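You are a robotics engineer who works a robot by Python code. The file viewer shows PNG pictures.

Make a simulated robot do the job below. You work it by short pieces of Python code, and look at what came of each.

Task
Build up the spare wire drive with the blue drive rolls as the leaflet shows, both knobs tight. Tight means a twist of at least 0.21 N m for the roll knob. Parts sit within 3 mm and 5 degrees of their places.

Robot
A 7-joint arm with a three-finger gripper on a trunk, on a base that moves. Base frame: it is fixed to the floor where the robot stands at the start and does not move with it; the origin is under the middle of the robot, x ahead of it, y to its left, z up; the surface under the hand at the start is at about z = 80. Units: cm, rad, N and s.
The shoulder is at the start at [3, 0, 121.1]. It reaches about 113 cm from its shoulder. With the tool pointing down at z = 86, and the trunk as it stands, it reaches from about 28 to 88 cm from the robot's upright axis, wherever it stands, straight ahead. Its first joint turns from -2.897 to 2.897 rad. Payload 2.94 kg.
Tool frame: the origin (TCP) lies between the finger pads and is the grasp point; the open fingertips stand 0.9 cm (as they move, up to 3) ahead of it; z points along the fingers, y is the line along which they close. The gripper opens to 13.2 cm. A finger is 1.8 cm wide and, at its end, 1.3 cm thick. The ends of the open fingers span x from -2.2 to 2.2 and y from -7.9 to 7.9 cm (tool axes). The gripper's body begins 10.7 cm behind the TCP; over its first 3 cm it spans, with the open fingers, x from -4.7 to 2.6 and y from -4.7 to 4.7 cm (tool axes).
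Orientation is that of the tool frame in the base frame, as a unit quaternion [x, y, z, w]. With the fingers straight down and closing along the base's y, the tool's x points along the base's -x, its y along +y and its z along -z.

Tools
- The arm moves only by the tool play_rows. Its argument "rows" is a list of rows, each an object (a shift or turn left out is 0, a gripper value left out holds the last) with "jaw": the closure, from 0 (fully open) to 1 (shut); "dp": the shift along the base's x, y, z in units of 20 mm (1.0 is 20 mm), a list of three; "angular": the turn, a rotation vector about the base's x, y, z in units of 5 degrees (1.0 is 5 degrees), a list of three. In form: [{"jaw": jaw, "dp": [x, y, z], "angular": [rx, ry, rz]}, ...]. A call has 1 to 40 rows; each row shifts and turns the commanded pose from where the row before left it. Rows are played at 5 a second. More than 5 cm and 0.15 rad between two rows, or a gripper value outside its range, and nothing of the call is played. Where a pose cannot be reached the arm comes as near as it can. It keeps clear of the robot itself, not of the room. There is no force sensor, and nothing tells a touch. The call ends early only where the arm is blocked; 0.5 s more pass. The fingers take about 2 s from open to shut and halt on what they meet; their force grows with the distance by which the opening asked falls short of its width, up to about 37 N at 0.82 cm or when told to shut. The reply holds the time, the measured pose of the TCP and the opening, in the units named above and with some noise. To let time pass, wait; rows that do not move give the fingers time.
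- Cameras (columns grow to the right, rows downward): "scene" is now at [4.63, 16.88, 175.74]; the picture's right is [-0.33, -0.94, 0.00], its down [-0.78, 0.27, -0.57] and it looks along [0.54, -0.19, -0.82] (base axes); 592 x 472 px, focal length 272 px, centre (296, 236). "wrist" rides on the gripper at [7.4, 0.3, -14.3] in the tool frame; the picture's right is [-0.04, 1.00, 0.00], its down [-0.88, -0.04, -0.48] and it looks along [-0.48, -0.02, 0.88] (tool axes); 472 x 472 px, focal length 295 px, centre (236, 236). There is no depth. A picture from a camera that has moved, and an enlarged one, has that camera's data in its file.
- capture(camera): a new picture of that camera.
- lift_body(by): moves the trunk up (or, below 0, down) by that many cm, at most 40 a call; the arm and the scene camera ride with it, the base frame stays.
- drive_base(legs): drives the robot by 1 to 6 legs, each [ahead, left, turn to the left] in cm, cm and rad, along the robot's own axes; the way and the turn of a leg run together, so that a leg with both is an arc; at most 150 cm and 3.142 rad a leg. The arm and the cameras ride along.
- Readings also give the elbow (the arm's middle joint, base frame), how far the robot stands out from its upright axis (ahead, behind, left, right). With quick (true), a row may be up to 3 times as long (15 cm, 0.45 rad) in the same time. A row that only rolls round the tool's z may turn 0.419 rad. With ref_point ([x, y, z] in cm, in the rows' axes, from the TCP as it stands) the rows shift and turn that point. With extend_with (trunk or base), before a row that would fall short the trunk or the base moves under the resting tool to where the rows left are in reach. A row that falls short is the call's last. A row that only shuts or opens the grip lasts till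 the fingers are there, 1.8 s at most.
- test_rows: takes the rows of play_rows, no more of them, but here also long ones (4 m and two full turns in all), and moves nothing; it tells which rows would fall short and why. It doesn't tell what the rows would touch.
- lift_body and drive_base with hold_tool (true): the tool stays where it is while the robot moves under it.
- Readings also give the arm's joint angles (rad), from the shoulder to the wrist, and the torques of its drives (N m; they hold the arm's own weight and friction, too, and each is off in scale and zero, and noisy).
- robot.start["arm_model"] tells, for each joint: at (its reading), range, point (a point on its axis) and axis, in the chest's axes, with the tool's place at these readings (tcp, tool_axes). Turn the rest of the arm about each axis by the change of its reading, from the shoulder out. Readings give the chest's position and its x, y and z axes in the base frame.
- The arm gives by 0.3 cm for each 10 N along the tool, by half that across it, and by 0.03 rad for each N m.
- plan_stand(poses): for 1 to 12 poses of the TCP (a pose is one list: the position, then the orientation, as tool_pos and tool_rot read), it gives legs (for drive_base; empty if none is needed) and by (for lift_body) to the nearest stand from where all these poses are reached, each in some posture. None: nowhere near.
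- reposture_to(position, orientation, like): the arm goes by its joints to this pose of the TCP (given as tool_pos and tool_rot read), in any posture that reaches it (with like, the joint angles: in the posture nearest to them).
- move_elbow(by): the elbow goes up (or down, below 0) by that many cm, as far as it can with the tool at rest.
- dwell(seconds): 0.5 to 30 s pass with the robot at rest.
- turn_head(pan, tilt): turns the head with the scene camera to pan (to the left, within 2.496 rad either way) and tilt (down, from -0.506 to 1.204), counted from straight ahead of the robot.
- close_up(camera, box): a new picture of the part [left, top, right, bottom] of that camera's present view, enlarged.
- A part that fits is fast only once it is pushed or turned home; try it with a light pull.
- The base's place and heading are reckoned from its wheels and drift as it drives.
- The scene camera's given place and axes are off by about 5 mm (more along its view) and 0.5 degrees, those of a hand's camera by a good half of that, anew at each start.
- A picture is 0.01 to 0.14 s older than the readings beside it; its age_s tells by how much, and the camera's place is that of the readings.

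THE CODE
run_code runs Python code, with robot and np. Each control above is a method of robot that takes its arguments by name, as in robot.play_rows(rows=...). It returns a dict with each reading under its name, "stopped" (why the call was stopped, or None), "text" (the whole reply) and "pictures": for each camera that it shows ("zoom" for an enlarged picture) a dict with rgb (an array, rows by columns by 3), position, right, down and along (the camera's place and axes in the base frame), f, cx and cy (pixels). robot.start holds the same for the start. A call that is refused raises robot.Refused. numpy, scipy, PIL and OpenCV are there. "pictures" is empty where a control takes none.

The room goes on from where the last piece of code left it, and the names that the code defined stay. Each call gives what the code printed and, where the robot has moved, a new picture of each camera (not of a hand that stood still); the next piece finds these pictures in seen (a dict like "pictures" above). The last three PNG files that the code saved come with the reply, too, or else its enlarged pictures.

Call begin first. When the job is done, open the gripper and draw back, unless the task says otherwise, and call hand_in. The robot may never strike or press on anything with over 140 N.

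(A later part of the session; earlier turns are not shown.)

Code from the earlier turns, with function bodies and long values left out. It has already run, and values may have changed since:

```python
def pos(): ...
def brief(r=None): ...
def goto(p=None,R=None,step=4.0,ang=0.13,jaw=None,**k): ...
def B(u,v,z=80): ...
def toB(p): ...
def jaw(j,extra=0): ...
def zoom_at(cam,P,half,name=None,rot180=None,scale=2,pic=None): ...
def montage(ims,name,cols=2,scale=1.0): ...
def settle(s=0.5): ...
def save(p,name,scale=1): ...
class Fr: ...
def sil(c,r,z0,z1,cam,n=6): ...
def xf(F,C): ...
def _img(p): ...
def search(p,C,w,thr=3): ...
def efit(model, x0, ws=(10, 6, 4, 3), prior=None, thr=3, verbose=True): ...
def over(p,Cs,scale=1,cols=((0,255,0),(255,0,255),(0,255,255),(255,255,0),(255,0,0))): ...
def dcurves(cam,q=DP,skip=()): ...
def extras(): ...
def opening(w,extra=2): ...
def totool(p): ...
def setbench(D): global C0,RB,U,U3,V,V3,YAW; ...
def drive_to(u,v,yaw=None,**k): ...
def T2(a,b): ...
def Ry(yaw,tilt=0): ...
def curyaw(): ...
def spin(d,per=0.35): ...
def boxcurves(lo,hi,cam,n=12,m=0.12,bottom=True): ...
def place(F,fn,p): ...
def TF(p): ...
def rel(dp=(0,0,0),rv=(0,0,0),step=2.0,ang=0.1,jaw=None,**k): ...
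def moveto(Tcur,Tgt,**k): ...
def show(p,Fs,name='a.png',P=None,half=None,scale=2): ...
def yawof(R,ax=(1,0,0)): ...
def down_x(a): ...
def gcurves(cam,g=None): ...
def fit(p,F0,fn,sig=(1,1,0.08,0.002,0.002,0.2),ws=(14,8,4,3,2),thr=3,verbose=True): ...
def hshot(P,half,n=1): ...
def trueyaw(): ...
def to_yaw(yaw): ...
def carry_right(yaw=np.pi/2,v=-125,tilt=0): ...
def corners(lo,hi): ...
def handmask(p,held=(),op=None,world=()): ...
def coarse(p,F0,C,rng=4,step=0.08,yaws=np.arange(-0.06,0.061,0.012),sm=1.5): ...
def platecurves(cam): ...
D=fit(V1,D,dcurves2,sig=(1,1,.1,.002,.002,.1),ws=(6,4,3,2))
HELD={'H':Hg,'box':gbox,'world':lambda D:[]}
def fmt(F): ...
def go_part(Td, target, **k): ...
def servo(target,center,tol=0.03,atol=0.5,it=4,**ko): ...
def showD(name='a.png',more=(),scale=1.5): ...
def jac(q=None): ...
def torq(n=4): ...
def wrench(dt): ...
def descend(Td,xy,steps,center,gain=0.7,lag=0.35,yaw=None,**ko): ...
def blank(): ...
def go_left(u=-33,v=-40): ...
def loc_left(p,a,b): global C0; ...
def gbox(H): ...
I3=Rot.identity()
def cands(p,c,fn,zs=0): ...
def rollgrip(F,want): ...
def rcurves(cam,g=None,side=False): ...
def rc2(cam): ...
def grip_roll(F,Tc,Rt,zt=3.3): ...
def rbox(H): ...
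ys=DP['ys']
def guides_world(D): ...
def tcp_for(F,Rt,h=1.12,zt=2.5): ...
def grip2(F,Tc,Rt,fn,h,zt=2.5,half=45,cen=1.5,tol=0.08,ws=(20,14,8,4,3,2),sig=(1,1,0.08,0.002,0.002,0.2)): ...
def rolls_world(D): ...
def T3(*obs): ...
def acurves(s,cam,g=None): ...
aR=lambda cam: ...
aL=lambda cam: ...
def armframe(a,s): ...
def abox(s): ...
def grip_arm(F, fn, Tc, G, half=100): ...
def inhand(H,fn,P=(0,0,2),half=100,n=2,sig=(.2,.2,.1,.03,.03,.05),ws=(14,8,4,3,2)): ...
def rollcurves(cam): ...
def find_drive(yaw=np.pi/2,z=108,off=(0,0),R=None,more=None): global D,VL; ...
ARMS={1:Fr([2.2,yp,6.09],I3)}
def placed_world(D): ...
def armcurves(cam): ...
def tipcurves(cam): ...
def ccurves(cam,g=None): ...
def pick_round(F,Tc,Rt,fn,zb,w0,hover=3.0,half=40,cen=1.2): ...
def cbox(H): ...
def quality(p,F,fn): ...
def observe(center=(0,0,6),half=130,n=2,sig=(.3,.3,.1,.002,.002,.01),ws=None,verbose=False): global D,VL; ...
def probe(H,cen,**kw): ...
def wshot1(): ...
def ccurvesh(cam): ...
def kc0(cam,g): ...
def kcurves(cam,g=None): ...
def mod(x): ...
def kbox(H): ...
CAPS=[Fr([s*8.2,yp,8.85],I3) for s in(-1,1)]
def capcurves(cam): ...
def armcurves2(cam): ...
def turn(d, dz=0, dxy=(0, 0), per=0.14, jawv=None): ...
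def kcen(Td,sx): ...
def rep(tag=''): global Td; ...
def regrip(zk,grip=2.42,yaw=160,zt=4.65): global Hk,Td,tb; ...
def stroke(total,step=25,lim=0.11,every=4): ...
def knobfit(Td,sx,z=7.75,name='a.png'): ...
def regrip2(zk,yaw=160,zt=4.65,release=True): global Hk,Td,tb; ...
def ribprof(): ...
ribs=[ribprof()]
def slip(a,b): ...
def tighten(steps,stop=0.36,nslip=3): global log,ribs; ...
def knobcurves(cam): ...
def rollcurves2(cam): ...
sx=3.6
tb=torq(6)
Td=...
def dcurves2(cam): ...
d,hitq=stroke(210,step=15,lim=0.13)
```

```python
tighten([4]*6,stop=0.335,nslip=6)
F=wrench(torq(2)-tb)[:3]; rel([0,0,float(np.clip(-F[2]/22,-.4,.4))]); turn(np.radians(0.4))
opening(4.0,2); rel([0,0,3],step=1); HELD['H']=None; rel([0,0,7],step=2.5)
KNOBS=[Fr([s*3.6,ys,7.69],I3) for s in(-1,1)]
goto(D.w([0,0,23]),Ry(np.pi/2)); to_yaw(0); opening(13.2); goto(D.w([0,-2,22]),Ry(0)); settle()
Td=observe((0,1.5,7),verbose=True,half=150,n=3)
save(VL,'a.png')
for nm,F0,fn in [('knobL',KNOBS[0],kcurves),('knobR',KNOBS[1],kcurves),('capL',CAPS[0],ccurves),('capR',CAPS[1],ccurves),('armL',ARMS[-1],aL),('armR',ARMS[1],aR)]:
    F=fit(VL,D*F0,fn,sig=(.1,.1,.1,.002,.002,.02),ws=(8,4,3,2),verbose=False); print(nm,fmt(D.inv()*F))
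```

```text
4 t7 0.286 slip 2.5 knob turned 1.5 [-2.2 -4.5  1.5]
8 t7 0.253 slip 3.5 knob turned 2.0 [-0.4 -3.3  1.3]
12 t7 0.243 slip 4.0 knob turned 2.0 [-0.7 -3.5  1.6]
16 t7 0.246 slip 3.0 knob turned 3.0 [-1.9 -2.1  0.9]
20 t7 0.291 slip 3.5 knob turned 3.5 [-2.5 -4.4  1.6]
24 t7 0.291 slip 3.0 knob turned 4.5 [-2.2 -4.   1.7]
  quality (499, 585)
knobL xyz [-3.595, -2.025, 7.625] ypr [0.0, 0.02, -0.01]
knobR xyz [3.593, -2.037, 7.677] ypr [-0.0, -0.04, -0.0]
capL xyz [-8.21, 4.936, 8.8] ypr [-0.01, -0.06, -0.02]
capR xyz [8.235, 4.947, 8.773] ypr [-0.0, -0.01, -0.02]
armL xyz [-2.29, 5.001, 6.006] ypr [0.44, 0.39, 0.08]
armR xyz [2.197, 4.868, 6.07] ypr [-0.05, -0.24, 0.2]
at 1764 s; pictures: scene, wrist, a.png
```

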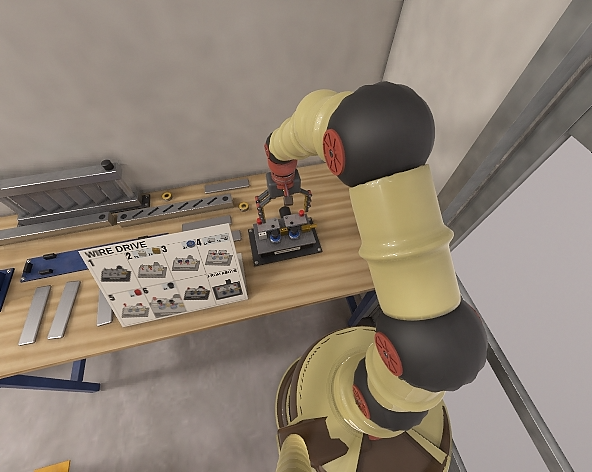

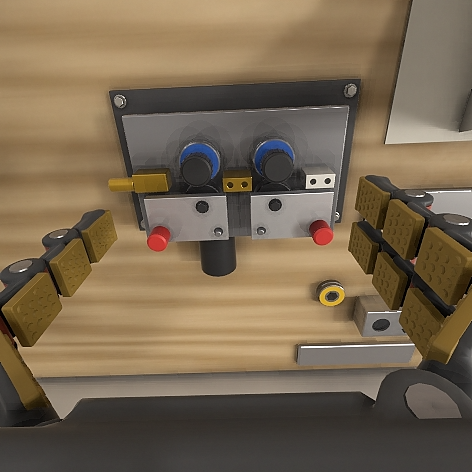

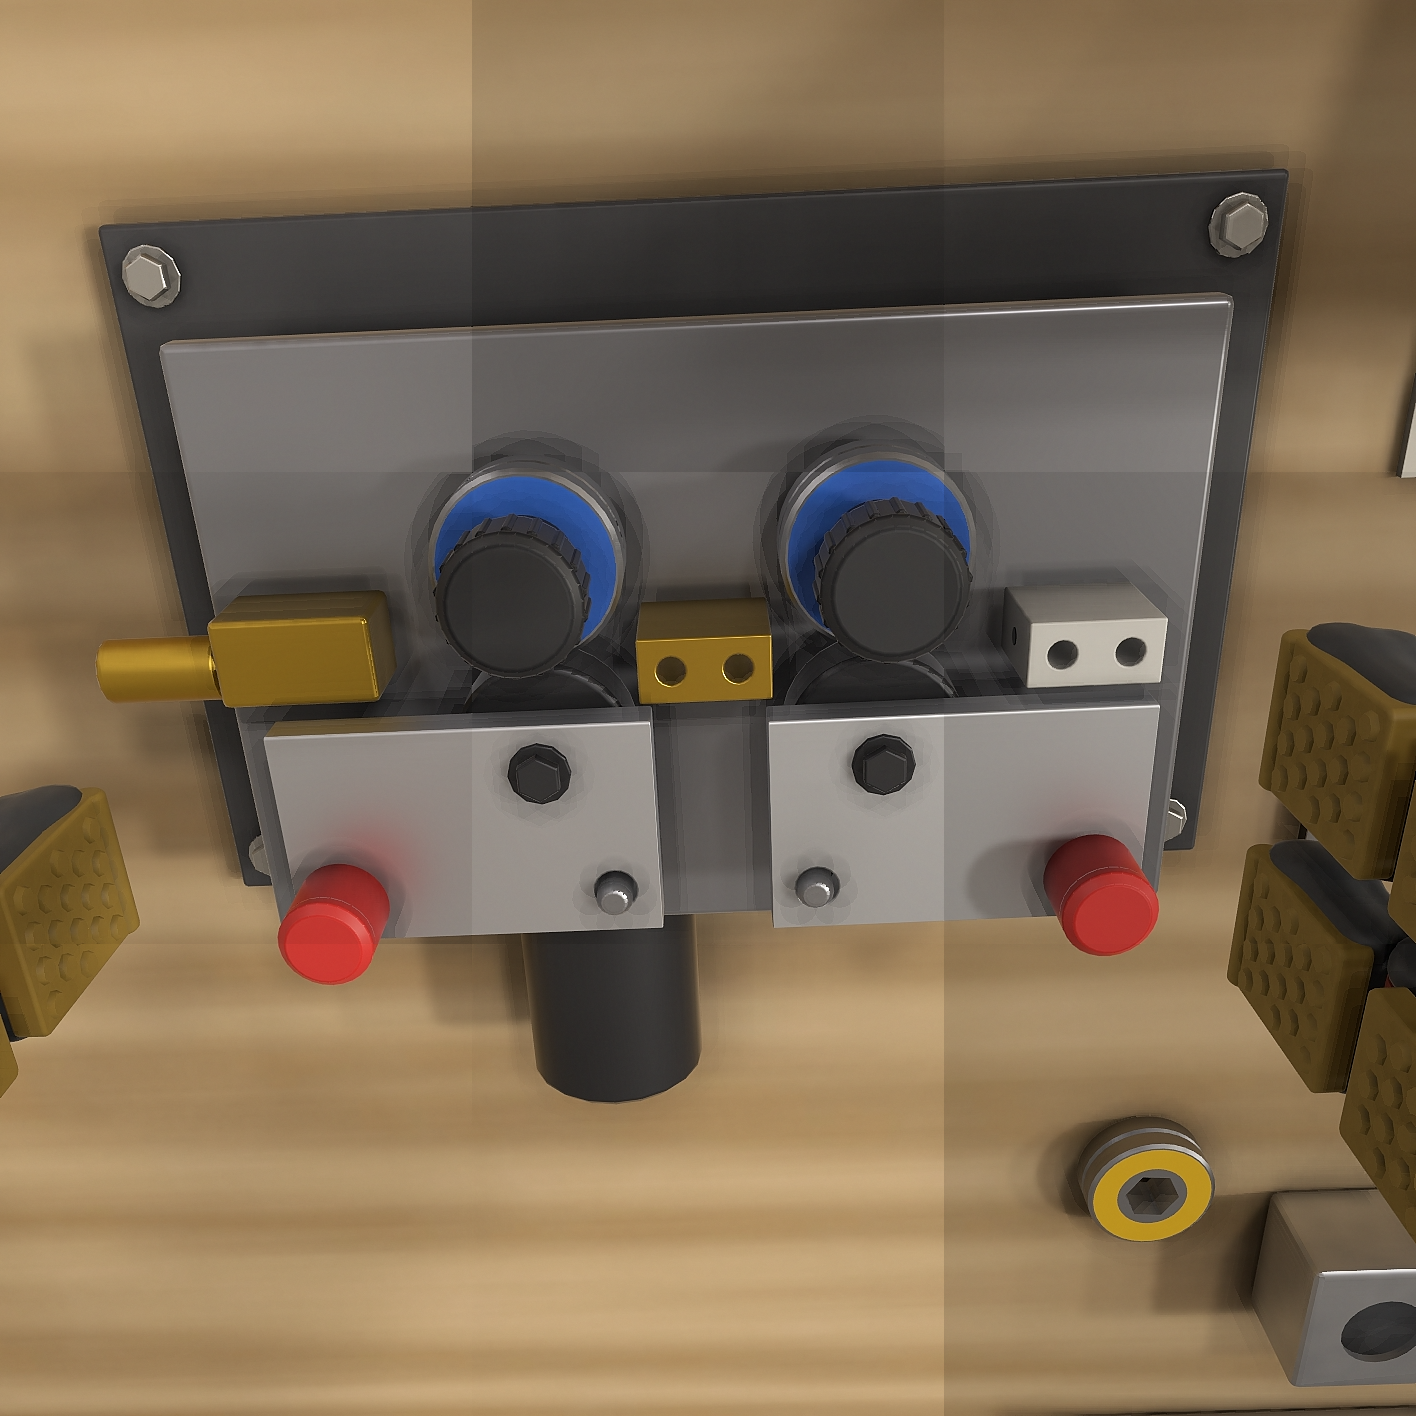

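```python
p_=toB(pos()); goto(B(p_[0],p_[1],118),step=4); goto(B(8,-128,120),step=4); settle()
a=zoom_at('scene',D.w([0,1,7]),34)
r=robot.close_up(camera='scene',box=[172,262,252,312]); b=r['pictures']['zoom']
montage([a,b],'a.png',2,1.5)
r=robot.close_up(camera='scene',box=[0,140,340,360]); save(r['pictures']['zoom'],'b.png',2)
brief()
```

```text
t 1768.1 pos [77.86, -80.86, 120.1] q [-0.204, 0.979, 0.002, -0.002] open 13.19 stopped None
at 1768 s; pictures: scene, wrist, a.png, b.png
```

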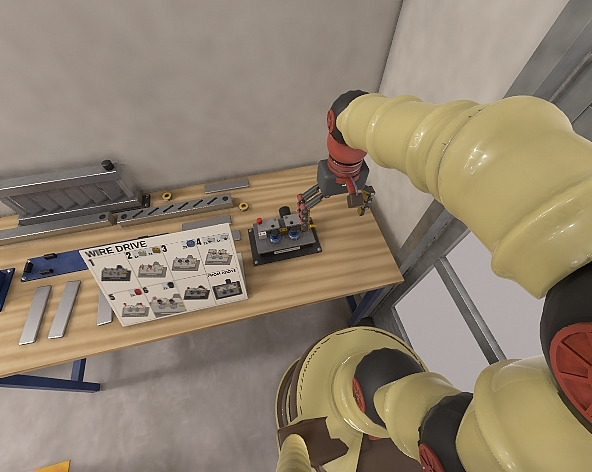

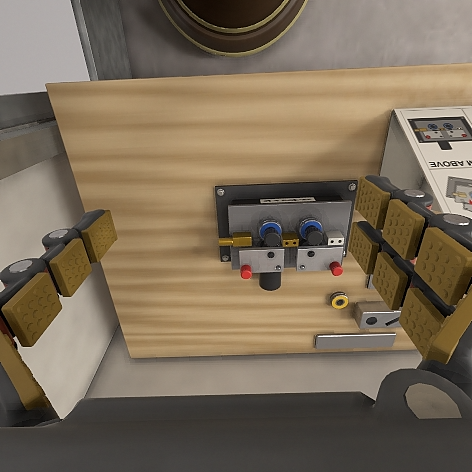

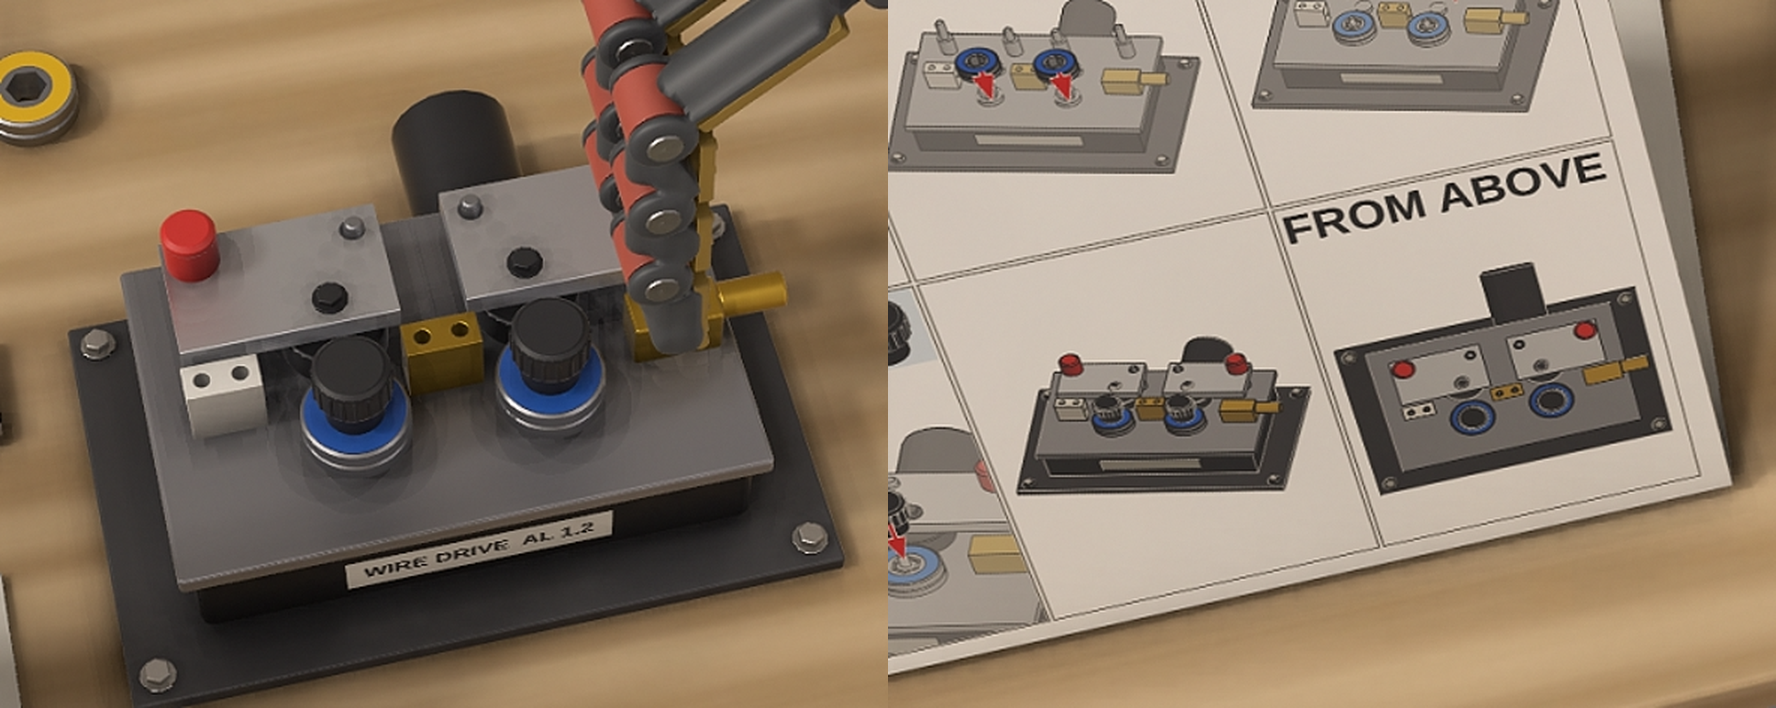

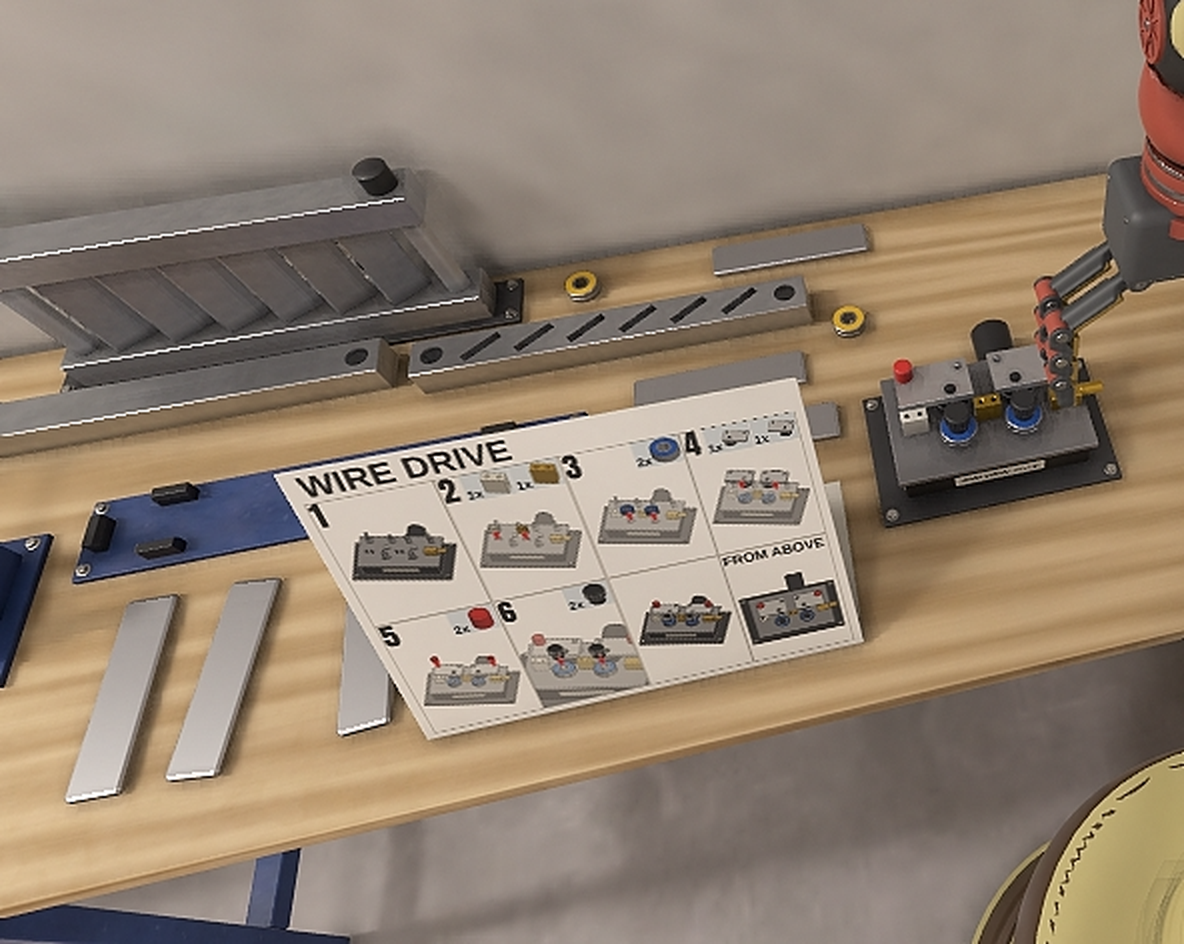

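Request:
hand_in()

```text
Handed in.
```

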